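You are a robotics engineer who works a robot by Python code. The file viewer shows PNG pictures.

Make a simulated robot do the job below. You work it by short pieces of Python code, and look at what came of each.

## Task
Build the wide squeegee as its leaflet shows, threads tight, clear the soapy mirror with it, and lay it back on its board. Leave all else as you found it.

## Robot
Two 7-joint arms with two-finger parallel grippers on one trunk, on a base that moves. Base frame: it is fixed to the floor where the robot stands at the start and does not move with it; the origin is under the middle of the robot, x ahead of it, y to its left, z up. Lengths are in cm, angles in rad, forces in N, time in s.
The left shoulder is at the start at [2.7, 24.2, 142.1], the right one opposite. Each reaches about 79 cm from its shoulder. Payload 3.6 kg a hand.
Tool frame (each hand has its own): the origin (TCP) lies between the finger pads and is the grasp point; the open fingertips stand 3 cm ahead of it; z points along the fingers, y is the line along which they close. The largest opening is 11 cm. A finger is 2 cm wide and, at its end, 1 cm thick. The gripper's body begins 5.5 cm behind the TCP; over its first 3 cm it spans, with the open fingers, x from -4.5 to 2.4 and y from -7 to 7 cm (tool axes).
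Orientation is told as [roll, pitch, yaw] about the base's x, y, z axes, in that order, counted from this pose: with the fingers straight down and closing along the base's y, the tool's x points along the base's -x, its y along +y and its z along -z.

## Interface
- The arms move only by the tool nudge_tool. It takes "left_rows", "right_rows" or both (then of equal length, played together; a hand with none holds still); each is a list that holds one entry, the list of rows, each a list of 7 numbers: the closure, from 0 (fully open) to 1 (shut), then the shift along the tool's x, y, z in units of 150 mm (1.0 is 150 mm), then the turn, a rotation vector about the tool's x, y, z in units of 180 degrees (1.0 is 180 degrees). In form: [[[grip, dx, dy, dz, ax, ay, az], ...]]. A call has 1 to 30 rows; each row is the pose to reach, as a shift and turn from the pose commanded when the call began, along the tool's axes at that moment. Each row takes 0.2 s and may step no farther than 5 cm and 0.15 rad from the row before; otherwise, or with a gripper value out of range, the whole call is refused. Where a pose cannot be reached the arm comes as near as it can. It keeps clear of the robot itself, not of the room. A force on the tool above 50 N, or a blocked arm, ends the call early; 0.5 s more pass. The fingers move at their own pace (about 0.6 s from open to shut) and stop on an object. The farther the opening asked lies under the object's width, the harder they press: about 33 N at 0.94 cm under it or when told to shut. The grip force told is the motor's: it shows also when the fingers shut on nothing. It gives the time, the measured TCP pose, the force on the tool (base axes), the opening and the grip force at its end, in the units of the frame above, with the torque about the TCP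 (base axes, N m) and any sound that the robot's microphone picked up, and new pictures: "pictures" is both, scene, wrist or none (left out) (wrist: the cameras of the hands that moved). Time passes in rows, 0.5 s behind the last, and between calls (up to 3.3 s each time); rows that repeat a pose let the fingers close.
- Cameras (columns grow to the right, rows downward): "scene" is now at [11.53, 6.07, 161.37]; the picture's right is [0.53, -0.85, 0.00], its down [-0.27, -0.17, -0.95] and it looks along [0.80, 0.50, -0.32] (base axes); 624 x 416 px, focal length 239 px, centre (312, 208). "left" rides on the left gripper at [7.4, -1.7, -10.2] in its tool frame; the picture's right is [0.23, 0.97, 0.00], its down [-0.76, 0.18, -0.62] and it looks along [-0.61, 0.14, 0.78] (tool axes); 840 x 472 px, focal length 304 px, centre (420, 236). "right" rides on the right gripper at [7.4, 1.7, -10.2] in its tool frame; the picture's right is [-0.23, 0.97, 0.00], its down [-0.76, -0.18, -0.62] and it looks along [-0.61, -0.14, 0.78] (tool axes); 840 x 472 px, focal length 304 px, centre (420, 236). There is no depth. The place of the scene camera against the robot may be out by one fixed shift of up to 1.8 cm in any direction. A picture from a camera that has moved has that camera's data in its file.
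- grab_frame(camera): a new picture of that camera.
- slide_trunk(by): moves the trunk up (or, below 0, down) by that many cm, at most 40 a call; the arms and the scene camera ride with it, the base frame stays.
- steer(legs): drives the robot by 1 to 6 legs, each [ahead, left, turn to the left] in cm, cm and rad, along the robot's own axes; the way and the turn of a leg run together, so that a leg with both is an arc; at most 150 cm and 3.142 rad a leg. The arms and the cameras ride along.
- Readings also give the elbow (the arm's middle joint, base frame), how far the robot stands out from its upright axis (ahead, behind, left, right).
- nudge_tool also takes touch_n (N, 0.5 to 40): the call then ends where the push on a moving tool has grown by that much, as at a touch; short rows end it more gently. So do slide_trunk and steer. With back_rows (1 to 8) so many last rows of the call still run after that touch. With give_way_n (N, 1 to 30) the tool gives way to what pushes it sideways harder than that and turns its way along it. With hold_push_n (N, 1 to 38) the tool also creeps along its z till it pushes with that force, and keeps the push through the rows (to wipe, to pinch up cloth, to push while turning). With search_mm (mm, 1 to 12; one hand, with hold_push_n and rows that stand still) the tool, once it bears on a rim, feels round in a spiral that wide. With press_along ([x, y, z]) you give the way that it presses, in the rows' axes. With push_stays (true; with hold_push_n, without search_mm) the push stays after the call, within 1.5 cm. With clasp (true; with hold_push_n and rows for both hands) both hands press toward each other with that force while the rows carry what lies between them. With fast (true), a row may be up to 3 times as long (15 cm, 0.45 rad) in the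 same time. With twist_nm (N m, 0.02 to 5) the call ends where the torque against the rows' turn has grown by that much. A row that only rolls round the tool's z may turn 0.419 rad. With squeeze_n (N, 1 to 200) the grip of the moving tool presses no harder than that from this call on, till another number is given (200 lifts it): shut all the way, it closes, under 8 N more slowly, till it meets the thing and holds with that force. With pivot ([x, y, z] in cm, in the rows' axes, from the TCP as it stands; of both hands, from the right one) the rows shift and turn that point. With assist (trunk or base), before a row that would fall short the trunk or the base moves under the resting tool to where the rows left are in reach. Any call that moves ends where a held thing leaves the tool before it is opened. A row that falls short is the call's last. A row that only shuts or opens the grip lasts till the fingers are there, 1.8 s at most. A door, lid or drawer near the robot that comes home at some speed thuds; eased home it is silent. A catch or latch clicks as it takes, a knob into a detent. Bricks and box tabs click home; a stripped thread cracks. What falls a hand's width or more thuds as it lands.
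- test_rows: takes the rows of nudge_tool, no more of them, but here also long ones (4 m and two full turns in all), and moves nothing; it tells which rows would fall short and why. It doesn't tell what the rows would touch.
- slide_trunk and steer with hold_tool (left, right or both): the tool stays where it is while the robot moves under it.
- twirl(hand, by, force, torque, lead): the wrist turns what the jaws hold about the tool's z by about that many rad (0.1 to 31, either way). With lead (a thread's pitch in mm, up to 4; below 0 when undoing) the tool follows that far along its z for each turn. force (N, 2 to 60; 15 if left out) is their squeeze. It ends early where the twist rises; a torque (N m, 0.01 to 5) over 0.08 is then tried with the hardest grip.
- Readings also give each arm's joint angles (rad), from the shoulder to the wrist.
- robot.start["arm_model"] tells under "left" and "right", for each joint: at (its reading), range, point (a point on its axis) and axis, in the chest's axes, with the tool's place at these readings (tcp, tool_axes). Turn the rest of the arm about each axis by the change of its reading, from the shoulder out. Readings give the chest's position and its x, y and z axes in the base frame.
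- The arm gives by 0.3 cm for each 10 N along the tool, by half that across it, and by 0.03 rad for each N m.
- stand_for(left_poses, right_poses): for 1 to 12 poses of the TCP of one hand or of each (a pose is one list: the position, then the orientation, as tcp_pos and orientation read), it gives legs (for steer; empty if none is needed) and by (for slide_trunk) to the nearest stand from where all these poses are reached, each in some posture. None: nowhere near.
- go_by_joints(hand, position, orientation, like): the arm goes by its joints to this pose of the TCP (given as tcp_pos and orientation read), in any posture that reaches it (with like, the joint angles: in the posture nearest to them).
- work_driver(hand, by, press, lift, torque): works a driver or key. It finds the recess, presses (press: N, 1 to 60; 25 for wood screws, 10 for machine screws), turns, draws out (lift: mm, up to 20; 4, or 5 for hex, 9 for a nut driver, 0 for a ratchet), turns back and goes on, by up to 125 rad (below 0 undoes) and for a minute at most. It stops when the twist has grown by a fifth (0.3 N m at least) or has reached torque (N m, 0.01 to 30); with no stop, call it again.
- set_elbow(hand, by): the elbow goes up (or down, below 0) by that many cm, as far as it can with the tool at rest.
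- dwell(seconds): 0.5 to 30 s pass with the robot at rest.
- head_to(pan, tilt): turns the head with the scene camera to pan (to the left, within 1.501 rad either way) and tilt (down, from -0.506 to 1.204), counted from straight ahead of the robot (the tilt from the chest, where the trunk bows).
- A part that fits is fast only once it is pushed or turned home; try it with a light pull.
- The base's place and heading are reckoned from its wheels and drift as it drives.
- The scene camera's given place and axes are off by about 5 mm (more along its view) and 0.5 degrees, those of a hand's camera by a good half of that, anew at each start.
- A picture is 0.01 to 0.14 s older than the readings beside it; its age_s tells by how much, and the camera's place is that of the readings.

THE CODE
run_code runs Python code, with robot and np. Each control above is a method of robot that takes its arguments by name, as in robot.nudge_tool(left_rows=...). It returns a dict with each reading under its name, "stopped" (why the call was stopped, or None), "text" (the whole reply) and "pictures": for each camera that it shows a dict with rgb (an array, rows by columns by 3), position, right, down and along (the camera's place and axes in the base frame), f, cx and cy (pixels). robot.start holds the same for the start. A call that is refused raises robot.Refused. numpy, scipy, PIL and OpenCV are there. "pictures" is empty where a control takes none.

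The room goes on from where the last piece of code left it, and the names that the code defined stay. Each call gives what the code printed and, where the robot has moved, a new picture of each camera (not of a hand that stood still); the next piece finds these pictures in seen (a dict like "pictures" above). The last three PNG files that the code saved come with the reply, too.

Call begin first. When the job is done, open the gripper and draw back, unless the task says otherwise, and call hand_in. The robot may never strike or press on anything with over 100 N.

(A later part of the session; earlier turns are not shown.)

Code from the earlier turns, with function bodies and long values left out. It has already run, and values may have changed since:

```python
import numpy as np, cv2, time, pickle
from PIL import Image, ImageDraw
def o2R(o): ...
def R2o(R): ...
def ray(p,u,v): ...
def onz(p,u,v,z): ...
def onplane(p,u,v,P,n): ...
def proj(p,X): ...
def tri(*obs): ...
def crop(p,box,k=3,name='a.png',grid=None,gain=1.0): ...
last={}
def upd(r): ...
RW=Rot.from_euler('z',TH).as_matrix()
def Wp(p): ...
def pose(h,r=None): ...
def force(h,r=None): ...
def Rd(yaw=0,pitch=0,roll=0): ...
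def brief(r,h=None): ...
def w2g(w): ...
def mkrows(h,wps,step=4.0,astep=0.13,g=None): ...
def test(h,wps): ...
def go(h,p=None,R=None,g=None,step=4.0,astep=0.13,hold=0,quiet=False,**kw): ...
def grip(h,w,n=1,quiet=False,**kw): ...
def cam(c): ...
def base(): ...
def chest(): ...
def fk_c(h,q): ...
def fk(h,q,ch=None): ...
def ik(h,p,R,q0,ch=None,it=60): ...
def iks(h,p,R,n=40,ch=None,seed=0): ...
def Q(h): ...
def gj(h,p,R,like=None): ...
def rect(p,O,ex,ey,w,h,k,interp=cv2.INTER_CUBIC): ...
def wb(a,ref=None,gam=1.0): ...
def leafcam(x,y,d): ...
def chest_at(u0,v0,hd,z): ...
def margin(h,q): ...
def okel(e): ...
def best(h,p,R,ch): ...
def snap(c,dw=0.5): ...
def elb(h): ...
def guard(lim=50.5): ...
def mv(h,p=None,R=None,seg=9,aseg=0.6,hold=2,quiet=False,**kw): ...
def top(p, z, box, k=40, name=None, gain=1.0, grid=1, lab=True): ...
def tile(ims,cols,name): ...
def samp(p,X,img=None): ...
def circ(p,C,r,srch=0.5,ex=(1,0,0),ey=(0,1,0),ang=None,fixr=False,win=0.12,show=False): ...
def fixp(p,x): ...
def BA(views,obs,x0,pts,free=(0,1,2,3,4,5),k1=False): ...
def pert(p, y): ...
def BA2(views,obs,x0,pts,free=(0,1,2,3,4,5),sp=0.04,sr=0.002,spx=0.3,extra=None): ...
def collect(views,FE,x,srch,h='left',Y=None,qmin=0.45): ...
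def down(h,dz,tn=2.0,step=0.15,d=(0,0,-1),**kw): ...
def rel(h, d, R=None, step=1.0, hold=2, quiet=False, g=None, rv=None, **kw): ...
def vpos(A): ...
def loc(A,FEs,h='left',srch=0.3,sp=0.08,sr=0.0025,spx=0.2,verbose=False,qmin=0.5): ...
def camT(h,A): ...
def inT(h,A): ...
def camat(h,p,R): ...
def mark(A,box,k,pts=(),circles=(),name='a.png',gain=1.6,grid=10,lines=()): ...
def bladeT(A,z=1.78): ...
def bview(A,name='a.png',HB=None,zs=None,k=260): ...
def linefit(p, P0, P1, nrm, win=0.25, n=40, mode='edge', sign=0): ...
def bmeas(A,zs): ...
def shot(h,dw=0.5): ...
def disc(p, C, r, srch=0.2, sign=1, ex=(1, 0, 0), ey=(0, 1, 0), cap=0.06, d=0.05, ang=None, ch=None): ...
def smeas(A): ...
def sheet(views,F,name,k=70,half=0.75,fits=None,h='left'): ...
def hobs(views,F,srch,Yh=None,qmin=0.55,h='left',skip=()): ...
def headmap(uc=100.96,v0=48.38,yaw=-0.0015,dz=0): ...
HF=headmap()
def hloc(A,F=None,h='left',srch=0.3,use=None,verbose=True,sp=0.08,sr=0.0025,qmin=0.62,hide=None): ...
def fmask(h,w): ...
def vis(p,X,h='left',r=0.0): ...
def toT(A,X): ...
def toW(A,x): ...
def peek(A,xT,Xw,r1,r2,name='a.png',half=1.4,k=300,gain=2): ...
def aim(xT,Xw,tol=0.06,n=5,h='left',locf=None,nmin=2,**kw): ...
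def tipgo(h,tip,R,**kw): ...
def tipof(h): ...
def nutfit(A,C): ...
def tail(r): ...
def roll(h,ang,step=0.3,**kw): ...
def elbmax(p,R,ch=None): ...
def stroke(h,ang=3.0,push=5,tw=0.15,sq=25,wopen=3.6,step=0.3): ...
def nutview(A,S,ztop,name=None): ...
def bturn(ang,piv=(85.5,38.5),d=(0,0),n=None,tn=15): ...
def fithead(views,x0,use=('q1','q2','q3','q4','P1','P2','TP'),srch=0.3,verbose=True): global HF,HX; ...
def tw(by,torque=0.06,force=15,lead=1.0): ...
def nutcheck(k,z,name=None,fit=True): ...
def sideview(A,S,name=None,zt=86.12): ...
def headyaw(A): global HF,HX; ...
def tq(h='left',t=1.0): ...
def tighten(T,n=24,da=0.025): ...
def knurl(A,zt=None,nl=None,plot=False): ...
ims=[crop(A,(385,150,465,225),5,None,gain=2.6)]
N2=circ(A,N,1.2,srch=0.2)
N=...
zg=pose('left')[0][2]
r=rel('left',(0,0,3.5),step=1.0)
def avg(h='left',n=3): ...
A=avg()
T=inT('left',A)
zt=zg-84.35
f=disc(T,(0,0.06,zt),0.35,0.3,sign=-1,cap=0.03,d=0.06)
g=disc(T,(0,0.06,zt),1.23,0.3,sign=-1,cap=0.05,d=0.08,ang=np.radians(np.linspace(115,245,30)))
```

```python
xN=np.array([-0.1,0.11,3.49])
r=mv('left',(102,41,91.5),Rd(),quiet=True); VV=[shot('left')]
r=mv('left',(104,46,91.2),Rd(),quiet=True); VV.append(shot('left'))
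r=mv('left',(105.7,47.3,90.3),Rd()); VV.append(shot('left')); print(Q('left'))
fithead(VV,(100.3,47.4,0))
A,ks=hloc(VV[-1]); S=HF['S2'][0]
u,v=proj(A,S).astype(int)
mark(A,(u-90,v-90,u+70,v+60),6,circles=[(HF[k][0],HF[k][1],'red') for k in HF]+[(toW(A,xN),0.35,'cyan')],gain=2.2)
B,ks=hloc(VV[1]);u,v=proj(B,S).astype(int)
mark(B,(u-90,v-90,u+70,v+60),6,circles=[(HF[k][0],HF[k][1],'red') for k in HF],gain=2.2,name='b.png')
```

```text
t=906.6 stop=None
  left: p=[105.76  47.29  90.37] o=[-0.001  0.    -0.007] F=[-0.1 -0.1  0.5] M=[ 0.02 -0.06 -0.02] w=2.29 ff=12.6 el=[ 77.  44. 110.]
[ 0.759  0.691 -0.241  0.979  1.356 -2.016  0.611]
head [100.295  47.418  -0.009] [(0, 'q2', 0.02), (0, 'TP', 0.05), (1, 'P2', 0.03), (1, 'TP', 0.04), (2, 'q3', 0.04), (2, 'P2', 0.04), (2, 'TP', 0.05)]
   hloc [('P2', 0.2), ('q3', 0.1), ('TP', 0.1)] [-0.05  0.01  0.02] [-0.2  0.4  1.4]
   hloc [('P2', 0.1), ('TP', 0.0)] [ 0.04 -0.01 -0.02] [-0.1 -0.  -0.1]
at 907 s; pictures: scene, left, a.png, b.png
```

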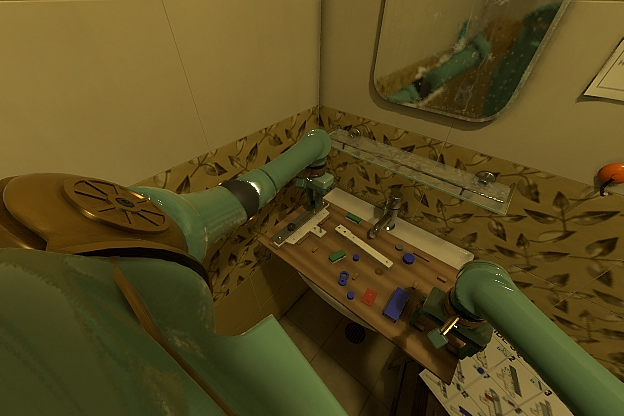

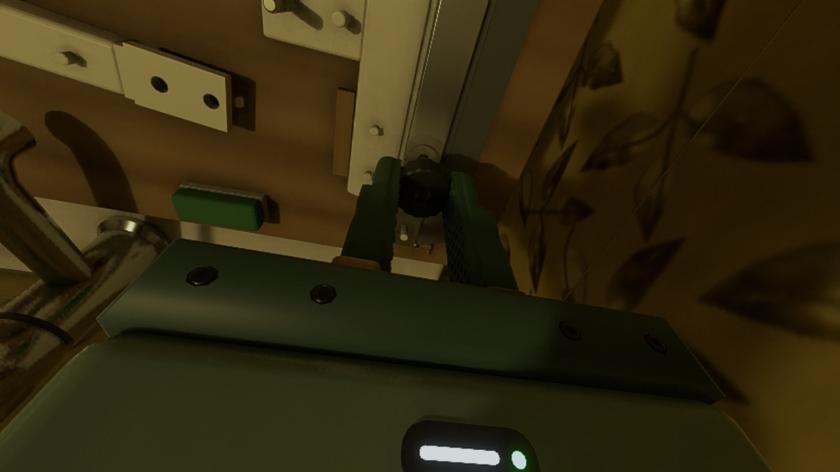

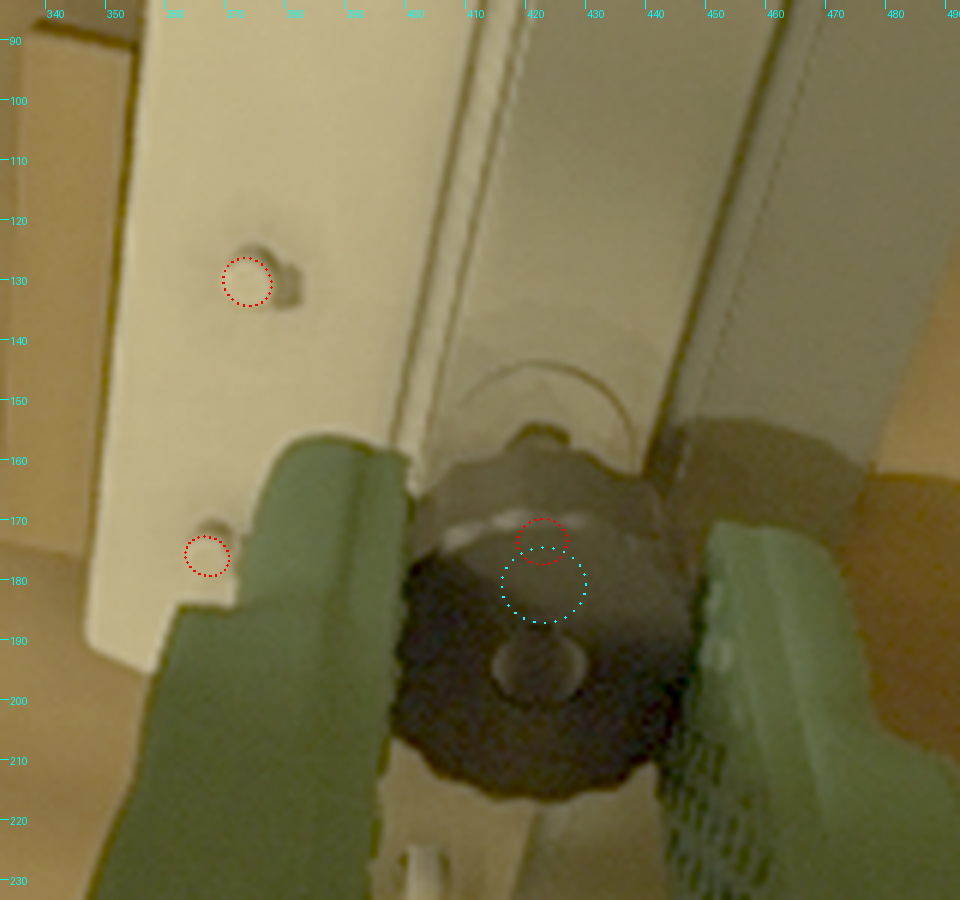

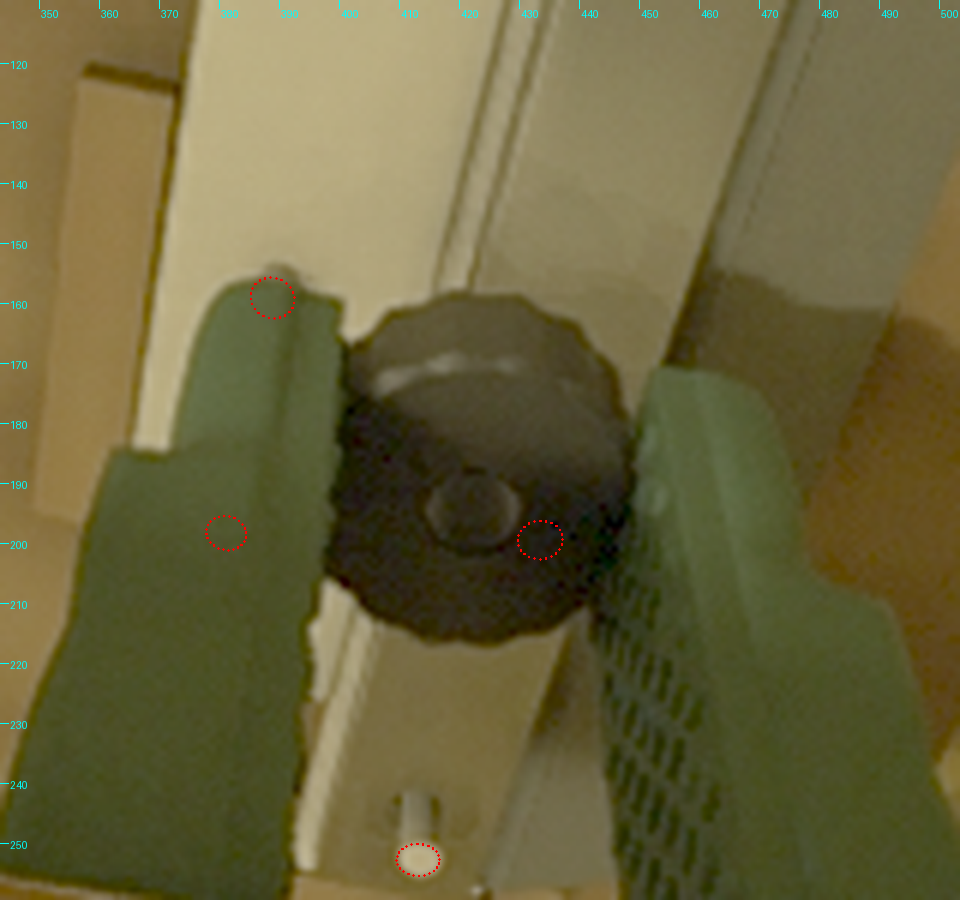

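```python
xN=np.array([-0.1,0.08,3.49])
r=rel('left',(0,0,-0.4),quiet=True)
A,e,m=aim(xN,HF['S2'][0]+np.array([0,0,0.3]),n=5)
r=down('left',1.5,tn=3,step=0.1)
r=upd(robot.dwell(seconds=0.6)); brief(r,'left'); print('nut bottom',pose('left')[0][2]-3.49)
A=shot('left'); crop(A,(345,110,505,260),6,'a.png',gain=2.4)
```

```text
hloc [('P2', 0.2), ('q3', 0.5), ('TP', 0.2)] [ 0.05  0.01 -0.06] [0.2 0.3 0.4]
  aim err [-0.027  0.025  0.087] mean [-0.027  0.025  0.087] o [-0.001  0.    -0.007]
   hloc [('P2', 0.3), ('q3', 0.3), ('TP', 0.0)] [ 0.03  0.13 -0.11] [0.4 0.5 0.3]
  aim err [-0.001 -0.025  0.112] mean [-0.001 -0.012  0.056] o [-0.001  0.001 -0.007]
t=911.9 stop=stopped in row 9 (left hand): the force on the tool changed by as much as was asked; the commanded pose now lies on the row's line, as far along as the tool got
  left: p=[105.69  47.3   89.52] o=[ 0.001  0.    -0.007] F=[0.5 0.4 1.6] M=[-0.03 -0.01 -0.01] w=2.27 ff=16.0 el=[ 77.  44. 109.]
t=912.5 stop=None
  left: p=[105.73  47.36  89.38] o=[-0.004  0.005 -0.007] F=[ 0.2  0.9 -0.1] M=[ 0.   -0.02 -0.03] w=2.27 ff=15.7 el=[ 77.  44. 110.]
nut bottom 85.89
at 913 s; pictures: scene, left, a.png
```

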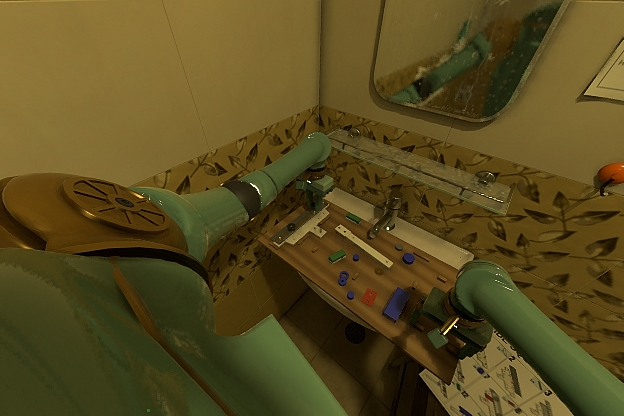

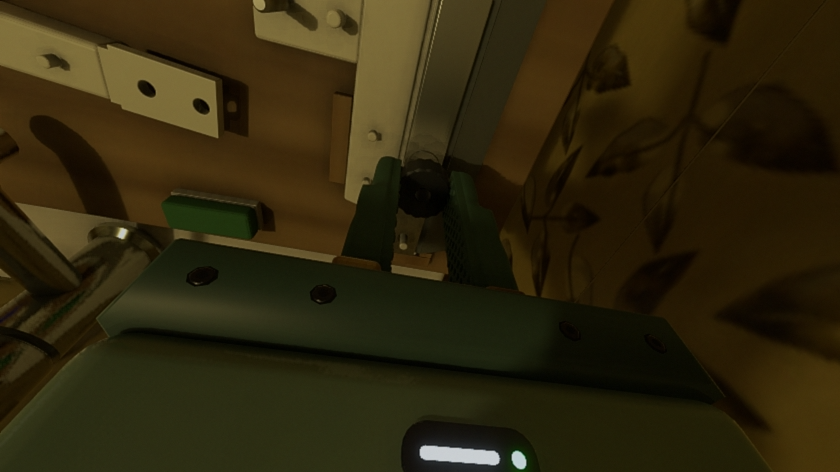

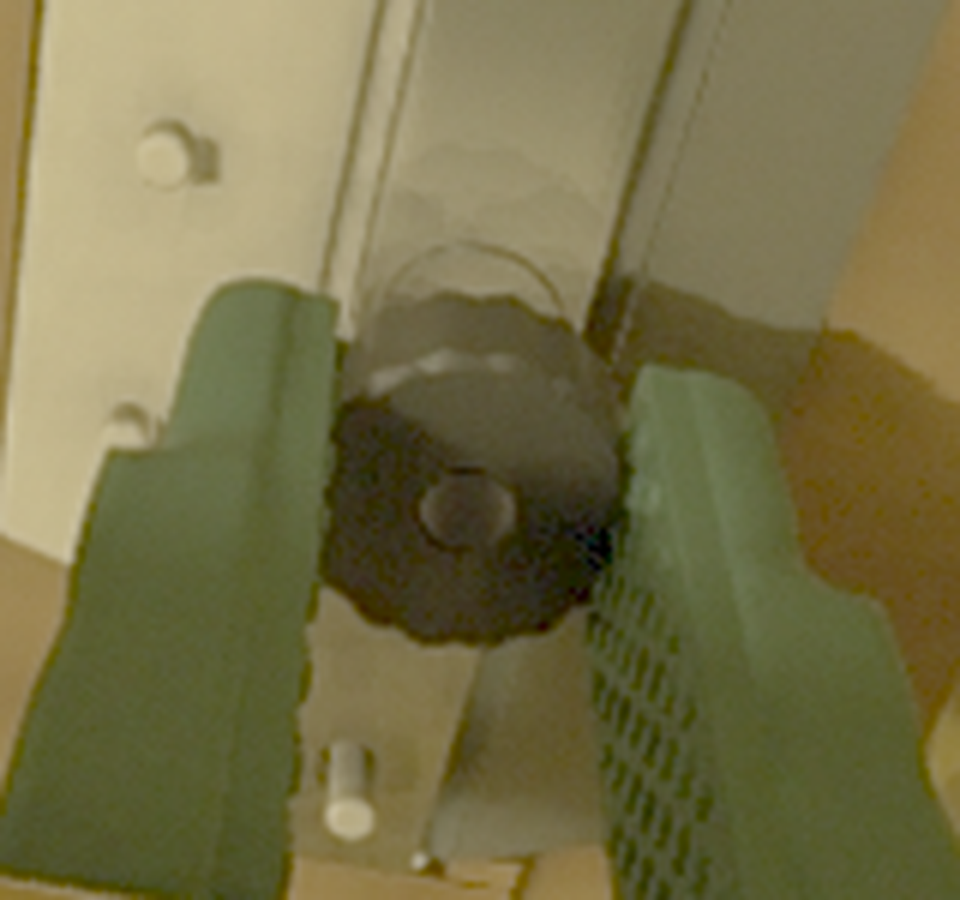

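```python
for i in range(3):
    z=pose('left')[0][2]-3.49
    if z<85.05: break
    r=down('left',z-84.85,tn=4,step=0.1)
    r=upd(robot.dwell(seconds=0.8)); brief(r,'left'); print('nut bottom',pose('left')[0][2]-3.49)
    if force('left')[2]>2.0: break
A=shot('left'); crop(A,(345,110,505,260),6,'a.png',gain=2.4)
A,ks=hloc(A); print(toT(A,HF['S2'][0]))
```

```text
t=914.5 stop=stopped in row 5 (left hand): the force on the tool changed by as much as was asked; the commanded pose now lies on the row's line, as far along as the tool got
  left: p=[105.73  47.34  89.37] o=[-0.003 -0.001 -0.005] F=[1.1 1.2 1.4] M=[ 0.03 -0.03  0.02] w=2.27 ff=16.1 el=[ 77.  44. 109.]
t=915.3 stop=None
  left: p=[105.73  47.34  89.37] o=[-0.003 -0.001 -0.005] F=[ 1.5  1.1 -0.2] M=[ 0.04 -0.07 -0.02] w=2.27 ff=15.7 el=[ 77.  44. 109.]
nut bottom 85.88000000000001
t=917.7 stop=None
  left: p=[105.79  47.2   88.37] o=[-0.005 -0.001 -0.005] F=[ 2.3  0.8 -0.4] M=[ 0.03 -0.07  0.03] w=2.27 ff=15.8 el=[ 77.  43. 109.]
t=918.5 stop=None
  left: p=[105.63  47.36  88.29] o=[-0.003  0.001 -0.005] F=[ 3.5  2.8 -0.8] M=[ 0.09 -0.01  0.02] w=2.27 ff=16.0 el=[ 77.  43. 109.]
nut bottom 84.80000000000001
   hloc [('P2', 0.2), ('q3', 0.4), ('TP', 0.1)] [ 0.01  0.05 -0.06] [0.3 0.5 0.3]
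[-0.144 -0.031  2.088]
at 919 s; pictures: scene, left, a.png
```

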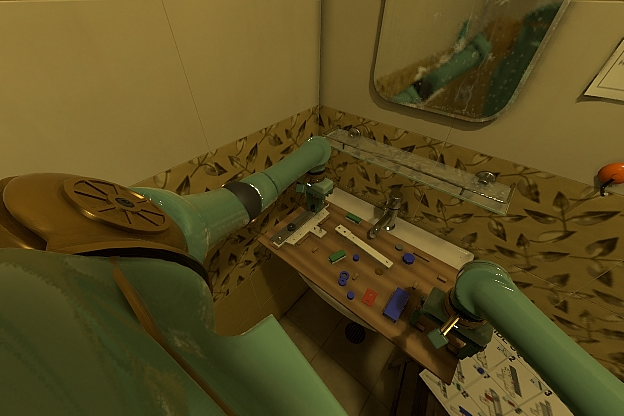

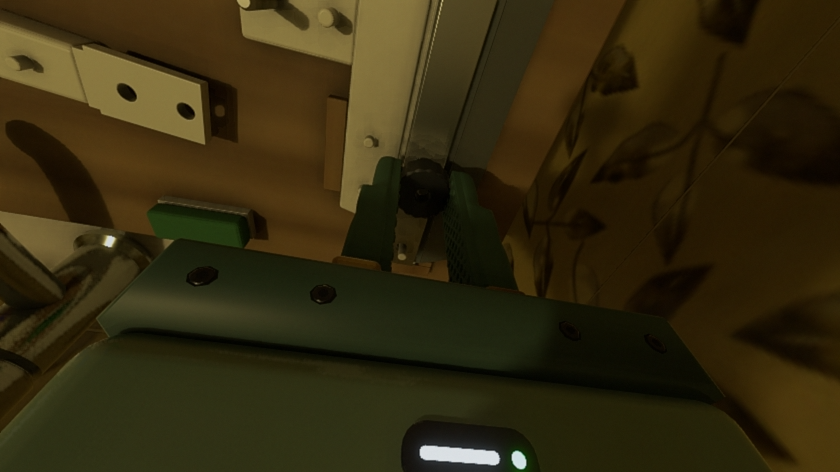

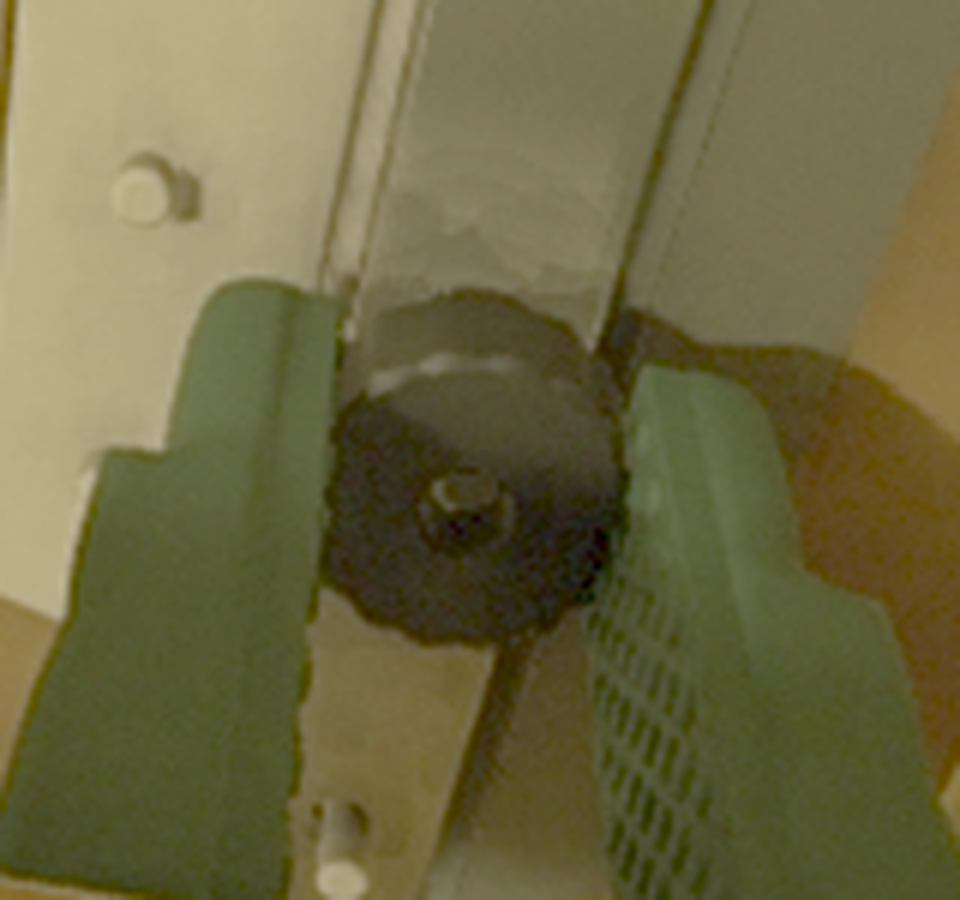

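```python
r=rel('left',(0.07,0.06,0),quiet=True); M,F=tq(); print(F)
r=down('left',0.4,tn=3.5,step=0.07)
M,F=tq(); print(F,pose('left')[0])
A=shot('left'); crop(A,(385,150,465,225),8,'a.png',gain=2.6)
```

```text
[ 2.421  2.432 -0.1  ]
t=922.5 stop=stopped in row 4 (left hand): the force on the tool changed by as much as was asked; the commanded pose now lies on the row's line, as far along as the tool got
  left: p=[105.68  47.37  88.26] o=[-0.003  0.003 -0.006] F=[ 0.2  0.8 -1.4] M=[0.02 0.03 0.01] w=2.27 ff=16.2 el=[ 77.  43. 110.]
[0.903 0.406 1.533] [105.624  47.372  88.26 ]
at 925 s; pictures: scene, a.png
```

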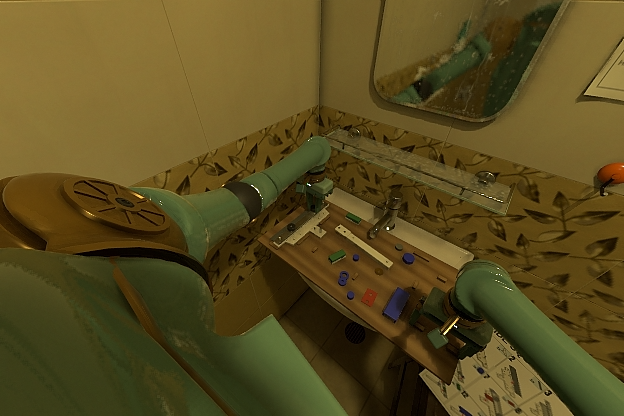

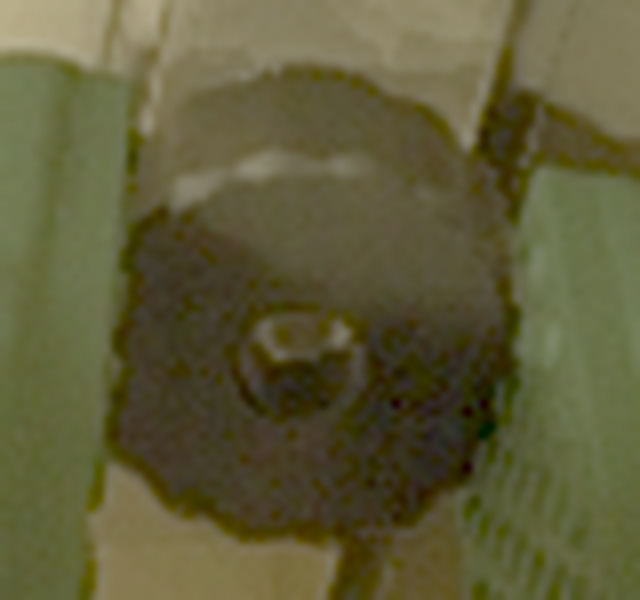

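```python
r=grip('left',3.4,n=3,quiet=True)
A,e,m=aim(np.array([0,0.06,88.33-86.14]),HF['S2'][0],n=3)
ims=[]
def stud(A,k='S2'):
    T=inT('left',A); zt=A['tp'][2]-86.14
    return crop(A,(385,150,465,225),5,None,gain=2.6)
ims.append(stud(A))
for i in range(2):
    r=tw(6.28,torque=0.08)
    A=shot('left'); ims.append(stud(A)); B,ks=hloc(A); print('stud in tool',toT(B,HF['S2'][0]).round(2))
    if r['stopped']: break
tile(ims,3,'a.png')
```

```text
hloc [('P2', 0.2), ('q3', 0.2), ('TP', 0.0)] [-0.05  0.06 -0.06] [ 0.5  0.2 -1.2]
  aim err [ 0.19  -0.087  0.117] mean [ 0.19  -0.087  0.117] o [-0.004  0.001 -0.007]
   hloc [('P2', 0.2), ('q3', 0.4), ('TP', 0.1)] [ 0.19  0.12 -0.  ] [ 0.5 -0.1 -0. ]
  aim err [-0.408  0.004 -0.106] mean [-0.204  0.002 -0.053] o [-0.005  0.001 -0.006]
   hloc [('P2', 0.1), ('q3', 0.2), ('TP', 0.2)] [ 0.04  0.06 -0.09] [0.2 0.5 1.6]
  aim err [-0.143  0.011  0.014] mean [-0.143  0.011  0.014] o [-0.005  0.001 -0.004]
   hloc [('P2', 0.2), ('TP', 0.1)] [-0.03  0.03 -0.01] [-0.1  0.5  1.7]
  aim err [ 0.219  0.179 -0.092] mean [ 0.11   0.089 -0.046] o [-0.005  0.001 -0.004]
t=946.9 stop=None
  left: p=[105.86  47.36  88.35] o=[ 0.002 -0.002  3.141] F=[-1.   0.4  0.1] M=[-0.02 -0.02  0.  ] w=3.58 ff=0.1 el=[ 77.  45. 110.]
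  right: p=[92.65  1.34 86.14] o=[ 0.004 -0.003 -0.   ] F=[-0.5 -2.5  0. ] M=[-0.01  0.03  0.04] w=9.57 ff=33.2 el=[ 75. -22. 110.]
fingers rolled: 6.283 | strokes: 3
  q [ 0.798  0.74  -0.431  0.908  1.417 -1.855 -2.574]
   hloc [('P2', 0.3), ('q4', 0.4)] [-0.04 -0.07 -0.07] [ 0.1 -0.4  0.8]
stud in tool [-0.04 -0.09  2.14]
t=971.6 stop=None
  left: p=[105.99  47.26  88.27] o=[ 0.001 -0.004 -3.14 ] F=[-0.3  0.6  0.3] M=[ 0.03  0.01 -0.02] w=3.58 ff=0.1 el=[ 77.  44. 111.]
  right: p=[92.65  1.34 86.14] o=[ 0.004 -0.003 -0.   ] F=[-0.7 -2.3 -1. ] M=[ 0.01 -0.05  0.04] w=9.57 ff=32.9 el=[ 75. -22. 110.]
fingers rolled: 6.283 | strokes: 3
  q [ 0.801  0.733 -0.428  0.895  1.408 -1.855 -2.578]
   hloc [('P2', 0.3), ('q4', 0.4)] [-0.06 -0.04 -0.08] [ 0.3 -0.3  0.4]
stud in tool [-0.12 -0.14  2.05]
at 972 s; pictures: scene, left, a.png
```

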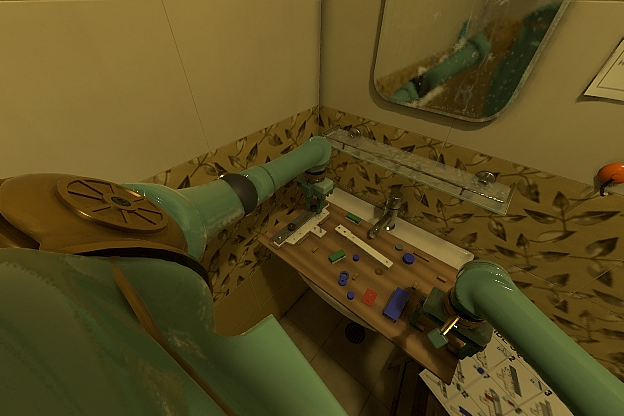

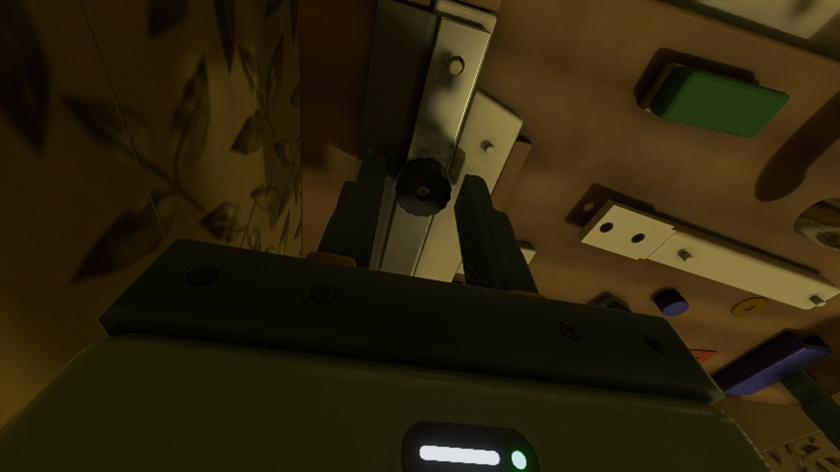

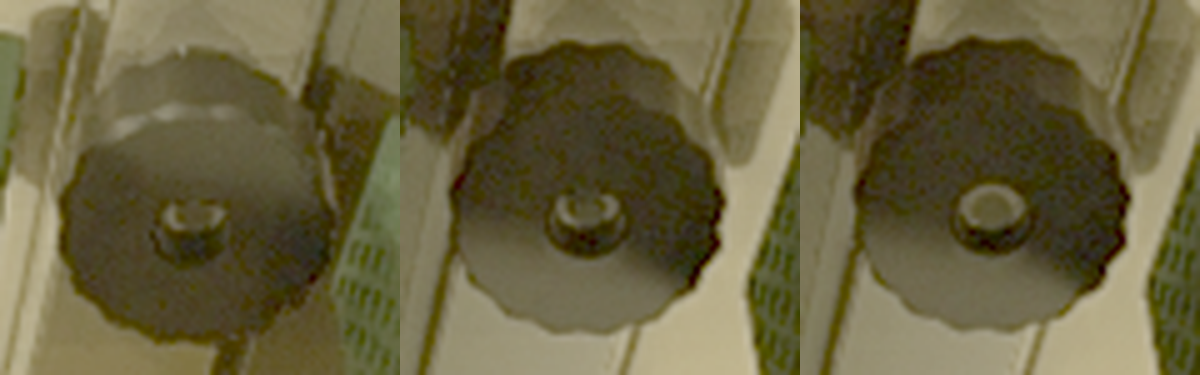

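```python
def studT(A):
    T=inT('left',A); zt=A['tp'][2]-86.14
    g=disc(T,(0,0.06,zt),1.23,0.45,sign=-1,cap=0.05,d=0.08,ang=np.radians(np.linspace(105,255,30))); return g['C']
print(studT(A))
r=rel('left',A['tR']@np.array([-0.1,-0.13,0.0]),quiet=True)
ims=[]
for i in range(3):
    r=tw(6.28,torque=0.08)
    A=shot('left'); ims.append(stud(A)); B,ks=hloc(A); print('stud in tool',toT(B,HF['S2'][0]).round(2),studT(A))
    if r['stopped'] or pose('left')[0][2]<87.95: break
tile(ims,3,'a.png')
```

```text
[-0.18  0.07  2.13]
t=997.3 stop=None
  left: p=[105.8   47.4   88.12] o=[ 0.002 -0.003 -3.138] F=[0.5 0.7 0. ] M=[-0.04  0.   -0.05] w=3.58 ff=0.0 el=[ 77.  45. 110.]
  right: p=[92.65  1.34 86.15] o=[ 0.004 -0.003 -0.   ] F=[-0.7 -2.1 -0.1] M=[-0.06 -0.02  0.04] w=9.57 ff=32.9 el=[ 75. -22. 110.]
fingers rolled: 6.283 | strokes: 3
  q [ 0.796  0.733 -0.417  0.899  1.403 -1.855 -2.581]
   hloc [('P2', 0.4), ('q4', 0.6)] [-0.07 -0.17 -0.16] [ 0.6 -0.3 -0.6]
stud in tool [ 0.07 -0.15  1.82] [0.055 0.085 1.98 ]
t=1029.8 stop=the twist at the wrist rose to the torque asked for
  left: p=[105.77  47.41  88.07] o=[-0.01   0.008 -1.796] F=[ 0.3 -0.1 -0.3] M=[ 0.04 -0.   -0.01] w=3.58 ff=0.0 el=[ 77.  44. 110.]
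  right: p=[92.66  1.35 86.15] o=[ 0.002 -0.003 -0.   ] F=[-1.  -2.7 -0.3] M=[ 0.04 -0.07  0.02] w=9.57 ff=33.1 el=[ 75. -22. 110.]
fingers rolled: 5.952 | strokes: 4 | stopped: the twist at the wrist rose to the torque asked for
  q [ 0.78   0.702 -0.342  0.906  1.349 -1.899 -1.232]
   hloc [('P2', 0.2), ('q2', 0.4), ('q3', 0.1)] [0.08 0.1  0.  ] [ 0.8 -2.7 -8.4]
stud in tool [-0.19  0.    1.93] [-0.01   0.085  1.93 ]
at 1030 s; pictures: scene, left, a.png
```

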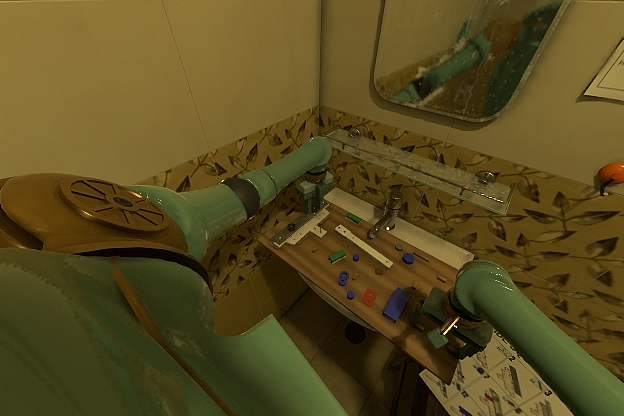

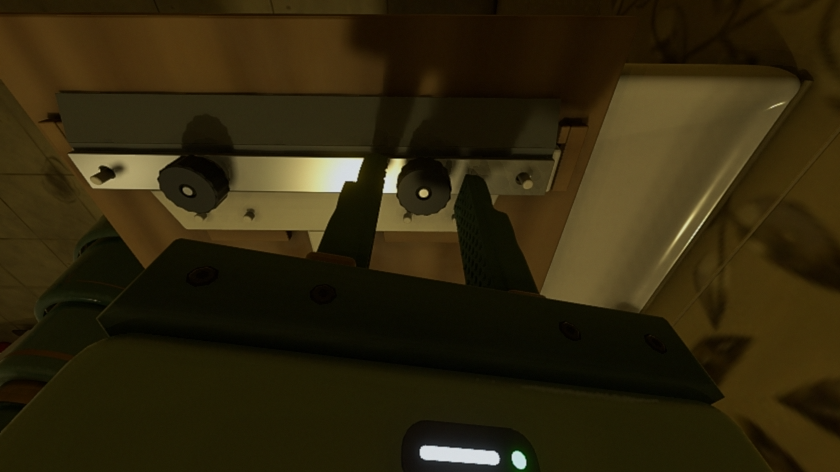

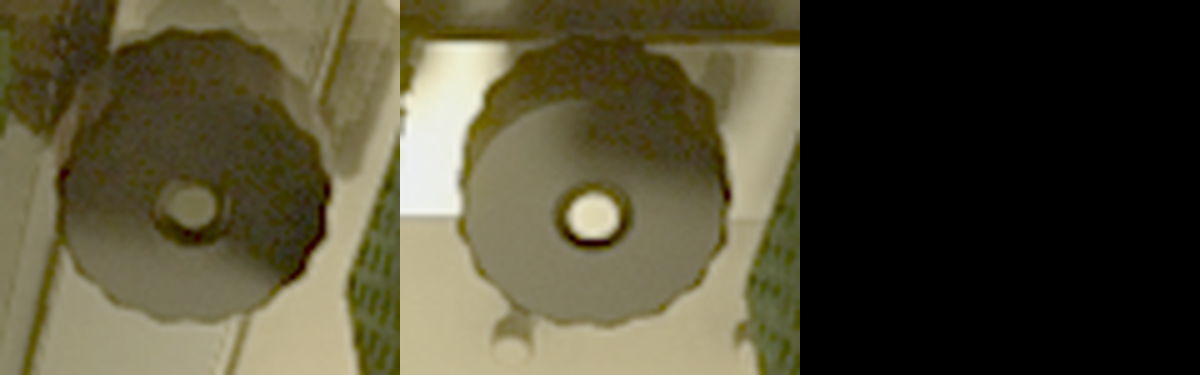

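```python
r=rel('left',(0,0,0),rv=(0,0,0.65),quiet=True)
r=grip('left',0,n=5,squeeze_n=200)
A=shot('left'); print('start',knurl(A,nl=15),headyaw(A)); tot=0
for i in range(5):
    r=tighten(0.36,n=10,da=0.025)
    M=RW.T@np.array(r['left_moment'])
    A=shot('left',1.0); print('   ',knurl(A,nl=15),last['left_gripper_width'],headyaw(A),force('left').round(1),force('right').round(1))
    if r['stopped'] or M[2]>0.3 or np.linalg.norm(force('left'))>12: break
Image.fromarray(A['rgb']).save('a.png')
```

```text
t=1033.6 stop=None
  left: p=[105.79  47.3   88.19] o=[-0.014  0.008 -1.143] F=[-0.1 -0.6 -0.4] M=[-0.01 -0.03 -0.01] w=2.28 ff=32.8 el=[ 77.  43. 110.]
start (0.027, 15, 0.112) [100.297  47.321  -0.003]
turned 0.248 M [ 0.03 -0.06  0.15] F [ 0.4  1.7 -0.2]
left joints allow a turn about the tool's z of: [2.094, -4.712]
    (0.025, 15, 0.107) 2.29 [100.34   47.426  -0.007] [0.6 2.5 1.2] [-0.3 -2.2  0.6]
turned 0.247 M [ 0.09 -0.07  0.09] F [2.  1.7 1.5]
left joints allow a turn about the tool's z of: [1.92, -4.189]
    (0.033, 15, 0.089) 2.29 [100.191  47.291   0.001] [1.1 0.6 1.3] [-0.1 -0.5 -0.2]
turned 0.252 M [-0.02 -0.02  0.12] F [0.9 2.6 0.4]
left joints allow a turn about the tool's z of: [1.571, -5.061]
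    (0.008, 15, 0.095) 2.29 [100.141  47.501  -0.004] [1.5 2.8 0.3] [-1.5 -2.3  0.2]
turned 0.243 M [ 0.   -0.02  0.23] F [1.9 3.4 0.6]
left joints allow a turn about the tool's z of: [1.396, -4.712]
    (0.002, 15, 0.169) 2.28 [100.266  47.306  -0.004] [1.6 3.4 1. ] [-0.5 -3.5  0.2]
turned 0.243 M [ 0.03 -0.04  0.19] F [1.  2.1 0. ]
left joints allow a turn about the tool's z of: [1.047, -5.585]
    (0.024, 15, 0.131) 2.28 [100.266  47.306  -0.004] [1.7 2.1 0.4] [-0.8 -3.2  0.1]
at 1051 s; pictures: scene, left, a.png
```

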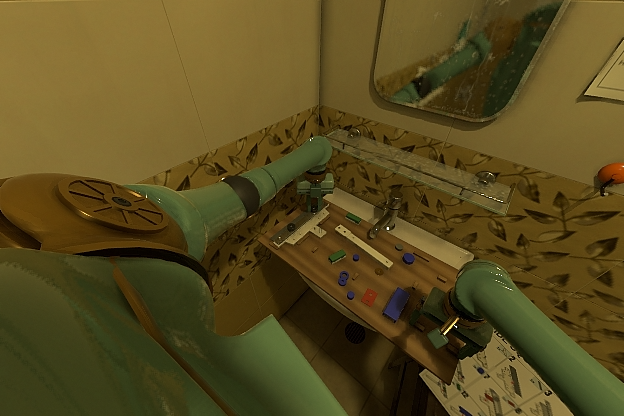

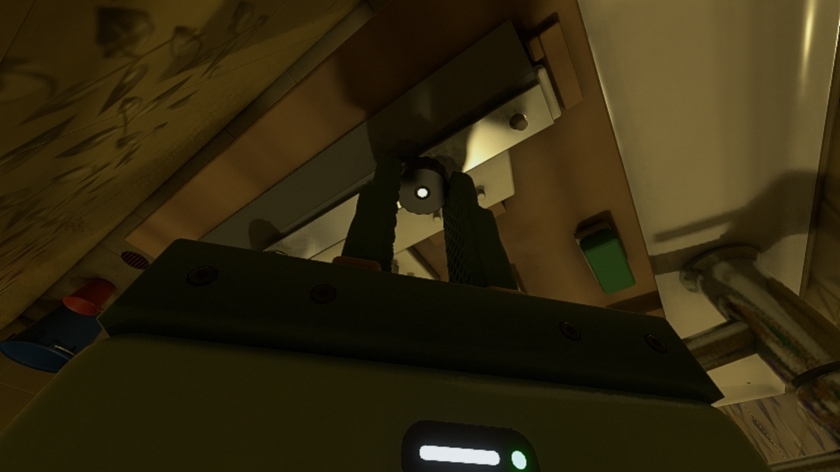

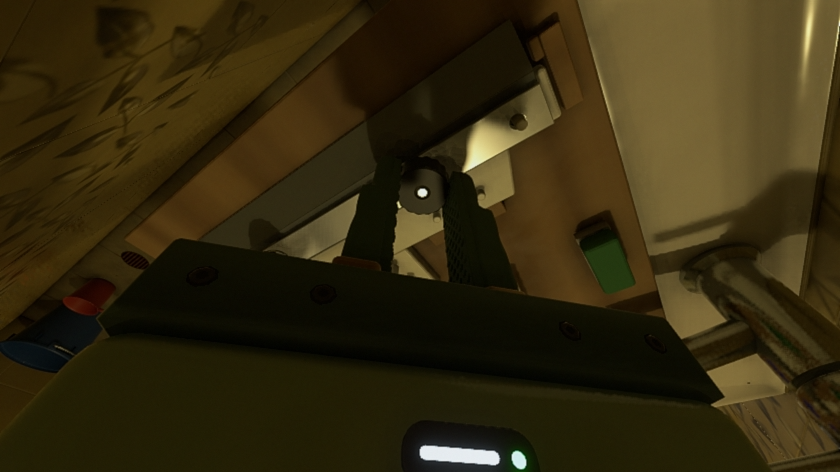

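```python
def regrip(back):
    r=grip('left',3.5,n=3,quiet=True)
    r=rel('left',(0,0,0),rv=(0,0,back),quiet=True)
    r=grip('left',0,n=5,squeeze_n=200)
regrip(1.25)
A=shot('left'); print('start',knurl(A,nl=15),headyaw(A)); tot=0
for i in range(5):
    r=tighten(0.36,n=10,da=0.025)
    M=RW.T@np.array(r['left_moment'])
    A=shot('left',2.0); print('   ',knurl(A,nl=15),last['left_gripper_width'],headyaw(A),force('left').round(1),force('right').round(1),(RW.T@np.array(last['left_moment']))[2].round(2))
    if r['stopped'] or M[2]>0.33 or np.linalg.norm(force('left'))>14: break
Image.fromarray(A['rgb']).save('a.png')
```

```text
t=1056.0 stop=None
  left: p=[105.82  47.32  88.15] o=[-0.014 -0.008 -1.144] F=[ 1.9 -0.5 -0.4] M=[ 0.03 -0.06  0.  ] w=2.35 ff=32.6 el=[ 78.  44. 109.]
start (0.026, 15, 0.19) [100.279  47.406  -0.007]
turned 0.249 M [ 0.06 -0.08  0.06] F [1.4 0.6 0.7]
left joints allow a turn about the tool's z of: [2.094, -4.712]
    (0.026, 15, 0.116) 2.35 [100.201  47.37   -0.002] [0.3 0.7 0.4] [-0.7 -3.  -0.7] 0.08
turned 0.249 M [ 0.02 -0.03  0.05] F [0.1 1.5 0.1]
left joints allow a turn about the tool's z of: [1.92, -4.189]
    (0.017, 15, -0.111) 2.22 [100.149  47.339  -0.001] [-0.4  1.4  0. ] [-1.5 -2.9  0. ] 0.02
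turned 0.247 M [ 0.   -0.02  0.22] F [-1.1 -0.2 -1.1]
left joints allow a turn about the tool's z of: [1.571, -5.061]
    (0.014, 15, -0.144) 2.22 [100.16   47.344  -0.006] [ 0.2 -0.2  0.4] [-0.4 -2.  -0.4] 0.03
turned 0.238 M [ 0.06 -0.07  0.33] F [-0.   1.1  0.6]
left joints allow a turn about the tool's z of: [1.396, -4.712]
    (0.014, 15, -0.142) 2.22 [100.24   47.344  -0.006] [0.9 2.1 0.7] [-1.8 -2.3  1. ] 0.04
turned 0.244 M [-0.02 -0.05  0.24] F [-1.   0.8  0.3]
left joints allow a turn about the tool's z of: [1.047, -5.585]
    (0.017, 15, -0.181) 2.22 [100.24   47.344  -0.006] [-1.3  0.6  1.1] [-0.8 -2.2  0.9] 0.1
at 1083 s; pictures: scene, a.png
```

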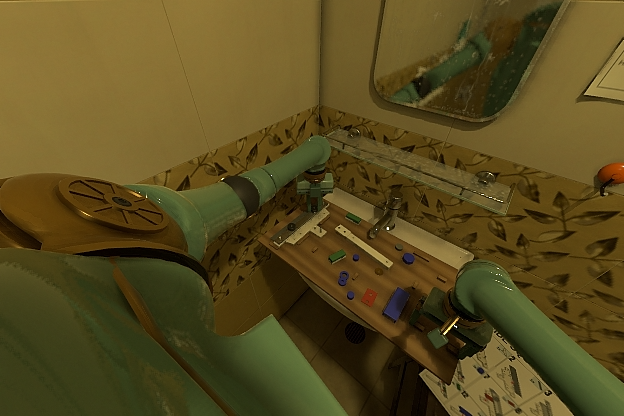

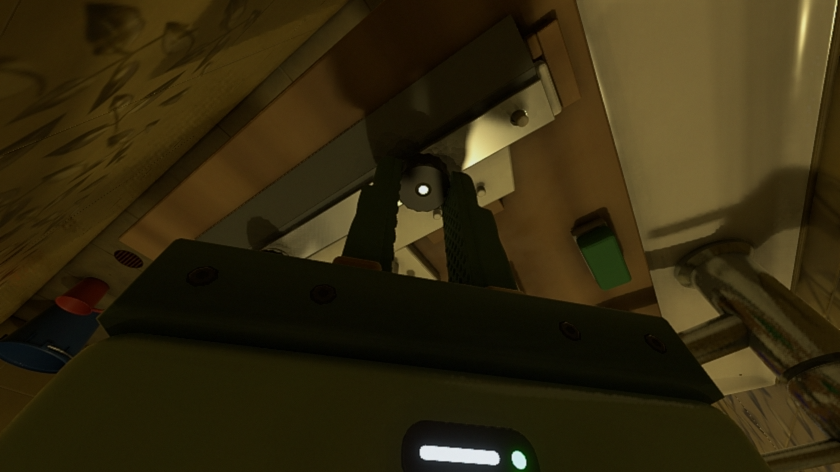

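```python
for i in range(3):
    upd(robot.dwell(seconds=1.5))
    r=tighten(0.38,n=10,da=0.025)
    M=RW.T@np.array(r['left_moment'])
    A=shot('left',2.0); print('   ',knurl(A,nl=15),last['left_gripper_width'],headyaw(A),force('left').round(1),force('right').round(1),(RW.T@np.array(last['left_moment']))[2].round(2))
    if r['stopped'] or M[2]>0.36 or np.linalg.norm(force('left'))>14: break
Image.fromarray(A['rgb']).save('a.png'); print(Q('left'))
```

```text
turned 0.239 M [ 0.02 -0.03  0.35] F [-0.1  2.9  0.6]
left joints allow a turn about the tool's z of: [0.873, -5.236]
    (0.021, 15, 0.162) 2.22 [100.27   47.354  -0.006] [0.5 1.8 0.4] [-1.4 -2.5 -0.1] 0.08
turned 0.244 M [0.18 0.05 0.35] F [ 1.7  2.5 -0.3]
left joints allow a turn about the tool's z of: [0.524, -5.411]
    (0.016, 15, 0.145) 2.23 [100.21   47.369  -0.006] [ 1.7  3.  -0.8] [-1.  -4.1 -0.1] 0.1
turned 0.234 M [0.17 0.12 0.43] F [-1.3  3.2 -0.4]
left joints allow a turn about the tool's z of: [0.349, -6.283]
    (0.021, 15, 0.172) 2.25 [100.368  47.397  -0.016] [-1.3  3.9  1.6] [-0.7 -3.2 -0.4] 0.1
[ 0.792  0.728 -0.4    0.899  1.408 -1.871 -2.581]
at 1104 s; pictures: scene, left, a.png
```

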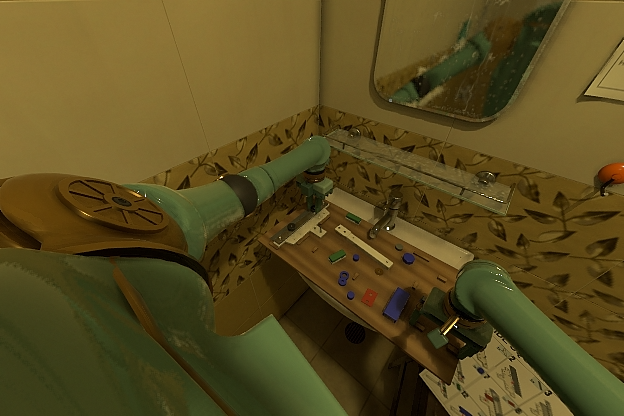

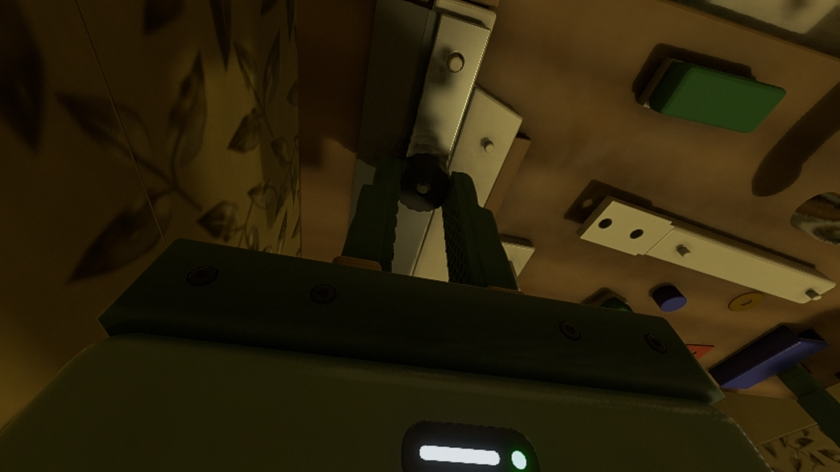

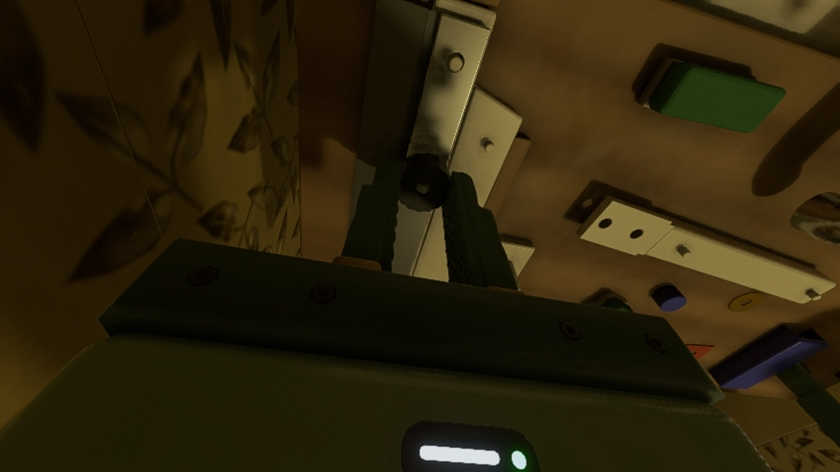

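```python
r=grip('left',3.6,n=3,quiet=True)
r=rel('left',(0,0,3.0),step=1.5,quiet=True)
r=mv('left',(100,46,91.2),Rd(-1.9,0),quiet=True); VV=[shot('left')]
r=mv('left',(94.8,47.45,91.0),Rd(-1.1,0)); VV.append(shot('left'))
fithead(VV,(100.27,47.37,-0.006))
r=mv('left',np.r_[HF['S1'][0][:2],88.15],Rd(-1.1,0),step=0.7,touch_n=5)
A=shot('left'); c=studT(A); print(c)
r=rel('left',A['tR']@np.array([c[0]+0.03,c[1]-0.08,0]),quiet=True)
r=grip('left',0,n=5,squeeze_n=200)
A=shot('left'); print('start',knurl(A,nl=15),headyaw(A),studT(A))
for i in range(5):
    r=tighten(0.42,n=8,da=0.025)
    M=RW.T@np.array(r['left_moment'])
    A=shot('left',2.0); print('   ',knurl(A,nl=15),last['left_gripper_width'],headyaw(A),force('left').round(1),(RW.T@np.array(last['left_moment']))[2].round(2))
    if r['stopped'] or M[2]>0.39 or np.linalg.norm(force('left'))>14: break
```

```text
elbow [ 69.  51. 111.] -> [ 70.  42. 103.] 
t=1114.2 stop=None
  left: p=[94.66 47.33 90.92] o=[-0.006  0.001 -1.094] F=[ 1.1  0.  -0.5] M=[0.   0.   0.01] w=3.65 ff=0.1 el=[ 67.  44. 102.]
head [100.303  47.291  -0.008] [(0, 'q1', 0.01), (0, 'q3', 0.07), (0, 'q4', 0.08), (0, 'P1', 0.03), (0, 'P2', 0.04), (0, 'TP', 0.01), (1, 'q2', 0.1), (1, 'P2', 0.11), (1, 'TP', 0.07)]
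t=1116.4 stop=None
  left: p=[94.94 47.34 88.23] o=[ 0.005  0.005 -1.098] F=[-0.4 -0.1 -0.6] M=[-0.   -0.03  0.04] w=3.65 ff=0.1 el=[ 66.  44. 102.]
[ 0.095 -0.01   2.09 ]
t=1119.1 stop=None
  left: p=[94.85 47.36 88.18] o=[ 0.003 -0.001 -1.098] F=[-0.6  0.3  0.3] M=[ 0.03  0.01 -0.01] w=2.33 ff=33.3 el=[ 67.  43. 102.]
start (0.028, 15, -0.062) [100.478  47.07   -0.008] [-0.07   0.145  2.05 ]
turned 0.188 M [ 0.   -0.02  0.29] F [0.1 1.1 0.8]
left joints allow a turn about the tool's z of: [2.443, -5.411]
    (0.02, 15, 0.202) 2.21 [100.251  47.261  -0.004] [-1.6  1.   0.7] 0.09
turned 0.058 M [-0.01  0.07  0.  ] F [0.3 0.3 0.2]
left joints allow a turn about the tool's z of: [2.443, -5.411] | stopped in row 4 (left hand): the torque grew by the amount asked; the commanded pose is now the measured one
    (0.023, 15, 0.16) 2.23 [100.344  47.301   0.009] [-0.4 -0.5 -0.3] 0.0
at 1127 s; pictures: scene, left
```

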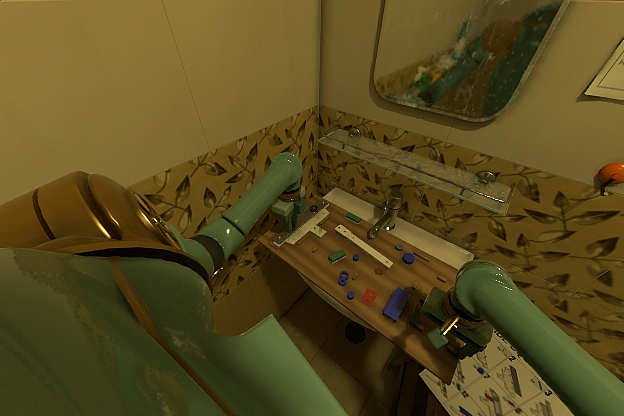

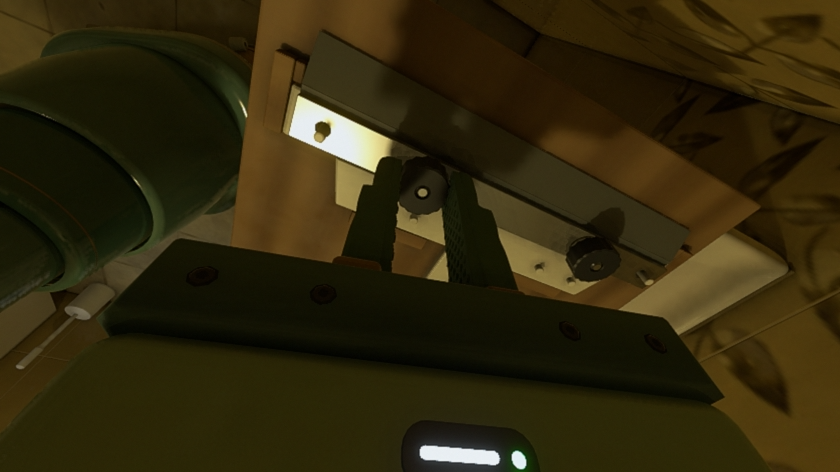

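```python
r=grip('left',3.6,n=3,quiet=True)
r=rel('left',(0,0,3.5),step=1.5,quiet=True)
r=mv('left',(93,36,92),Rd(-0.6,0),quiet=True)
r=grip('left',6,n=2,quiet=True)
r=mv('left',(92,24,92),Rd(0,0))
A1=shot('left'); top(A1,84.0,(85,103,14,35),48,'a.png',1.7); print(Q('left'))
```

```text
t=1135.1 stop=None
  left: p=[92.12 23.98 92.  ] o=[ 0.001 -0.003  0.003] F=[ 0.9 -0.  -0.6] M=[ 0.02 -0.02  0.  ] w=6.07 ff=0.1 el=[ 71.  43. 104.]
[ 0.463  0.644 -0.511  1.944  1.707 -2.426  1.744]
at 1136 s; pictures: scene, left, a.png
```

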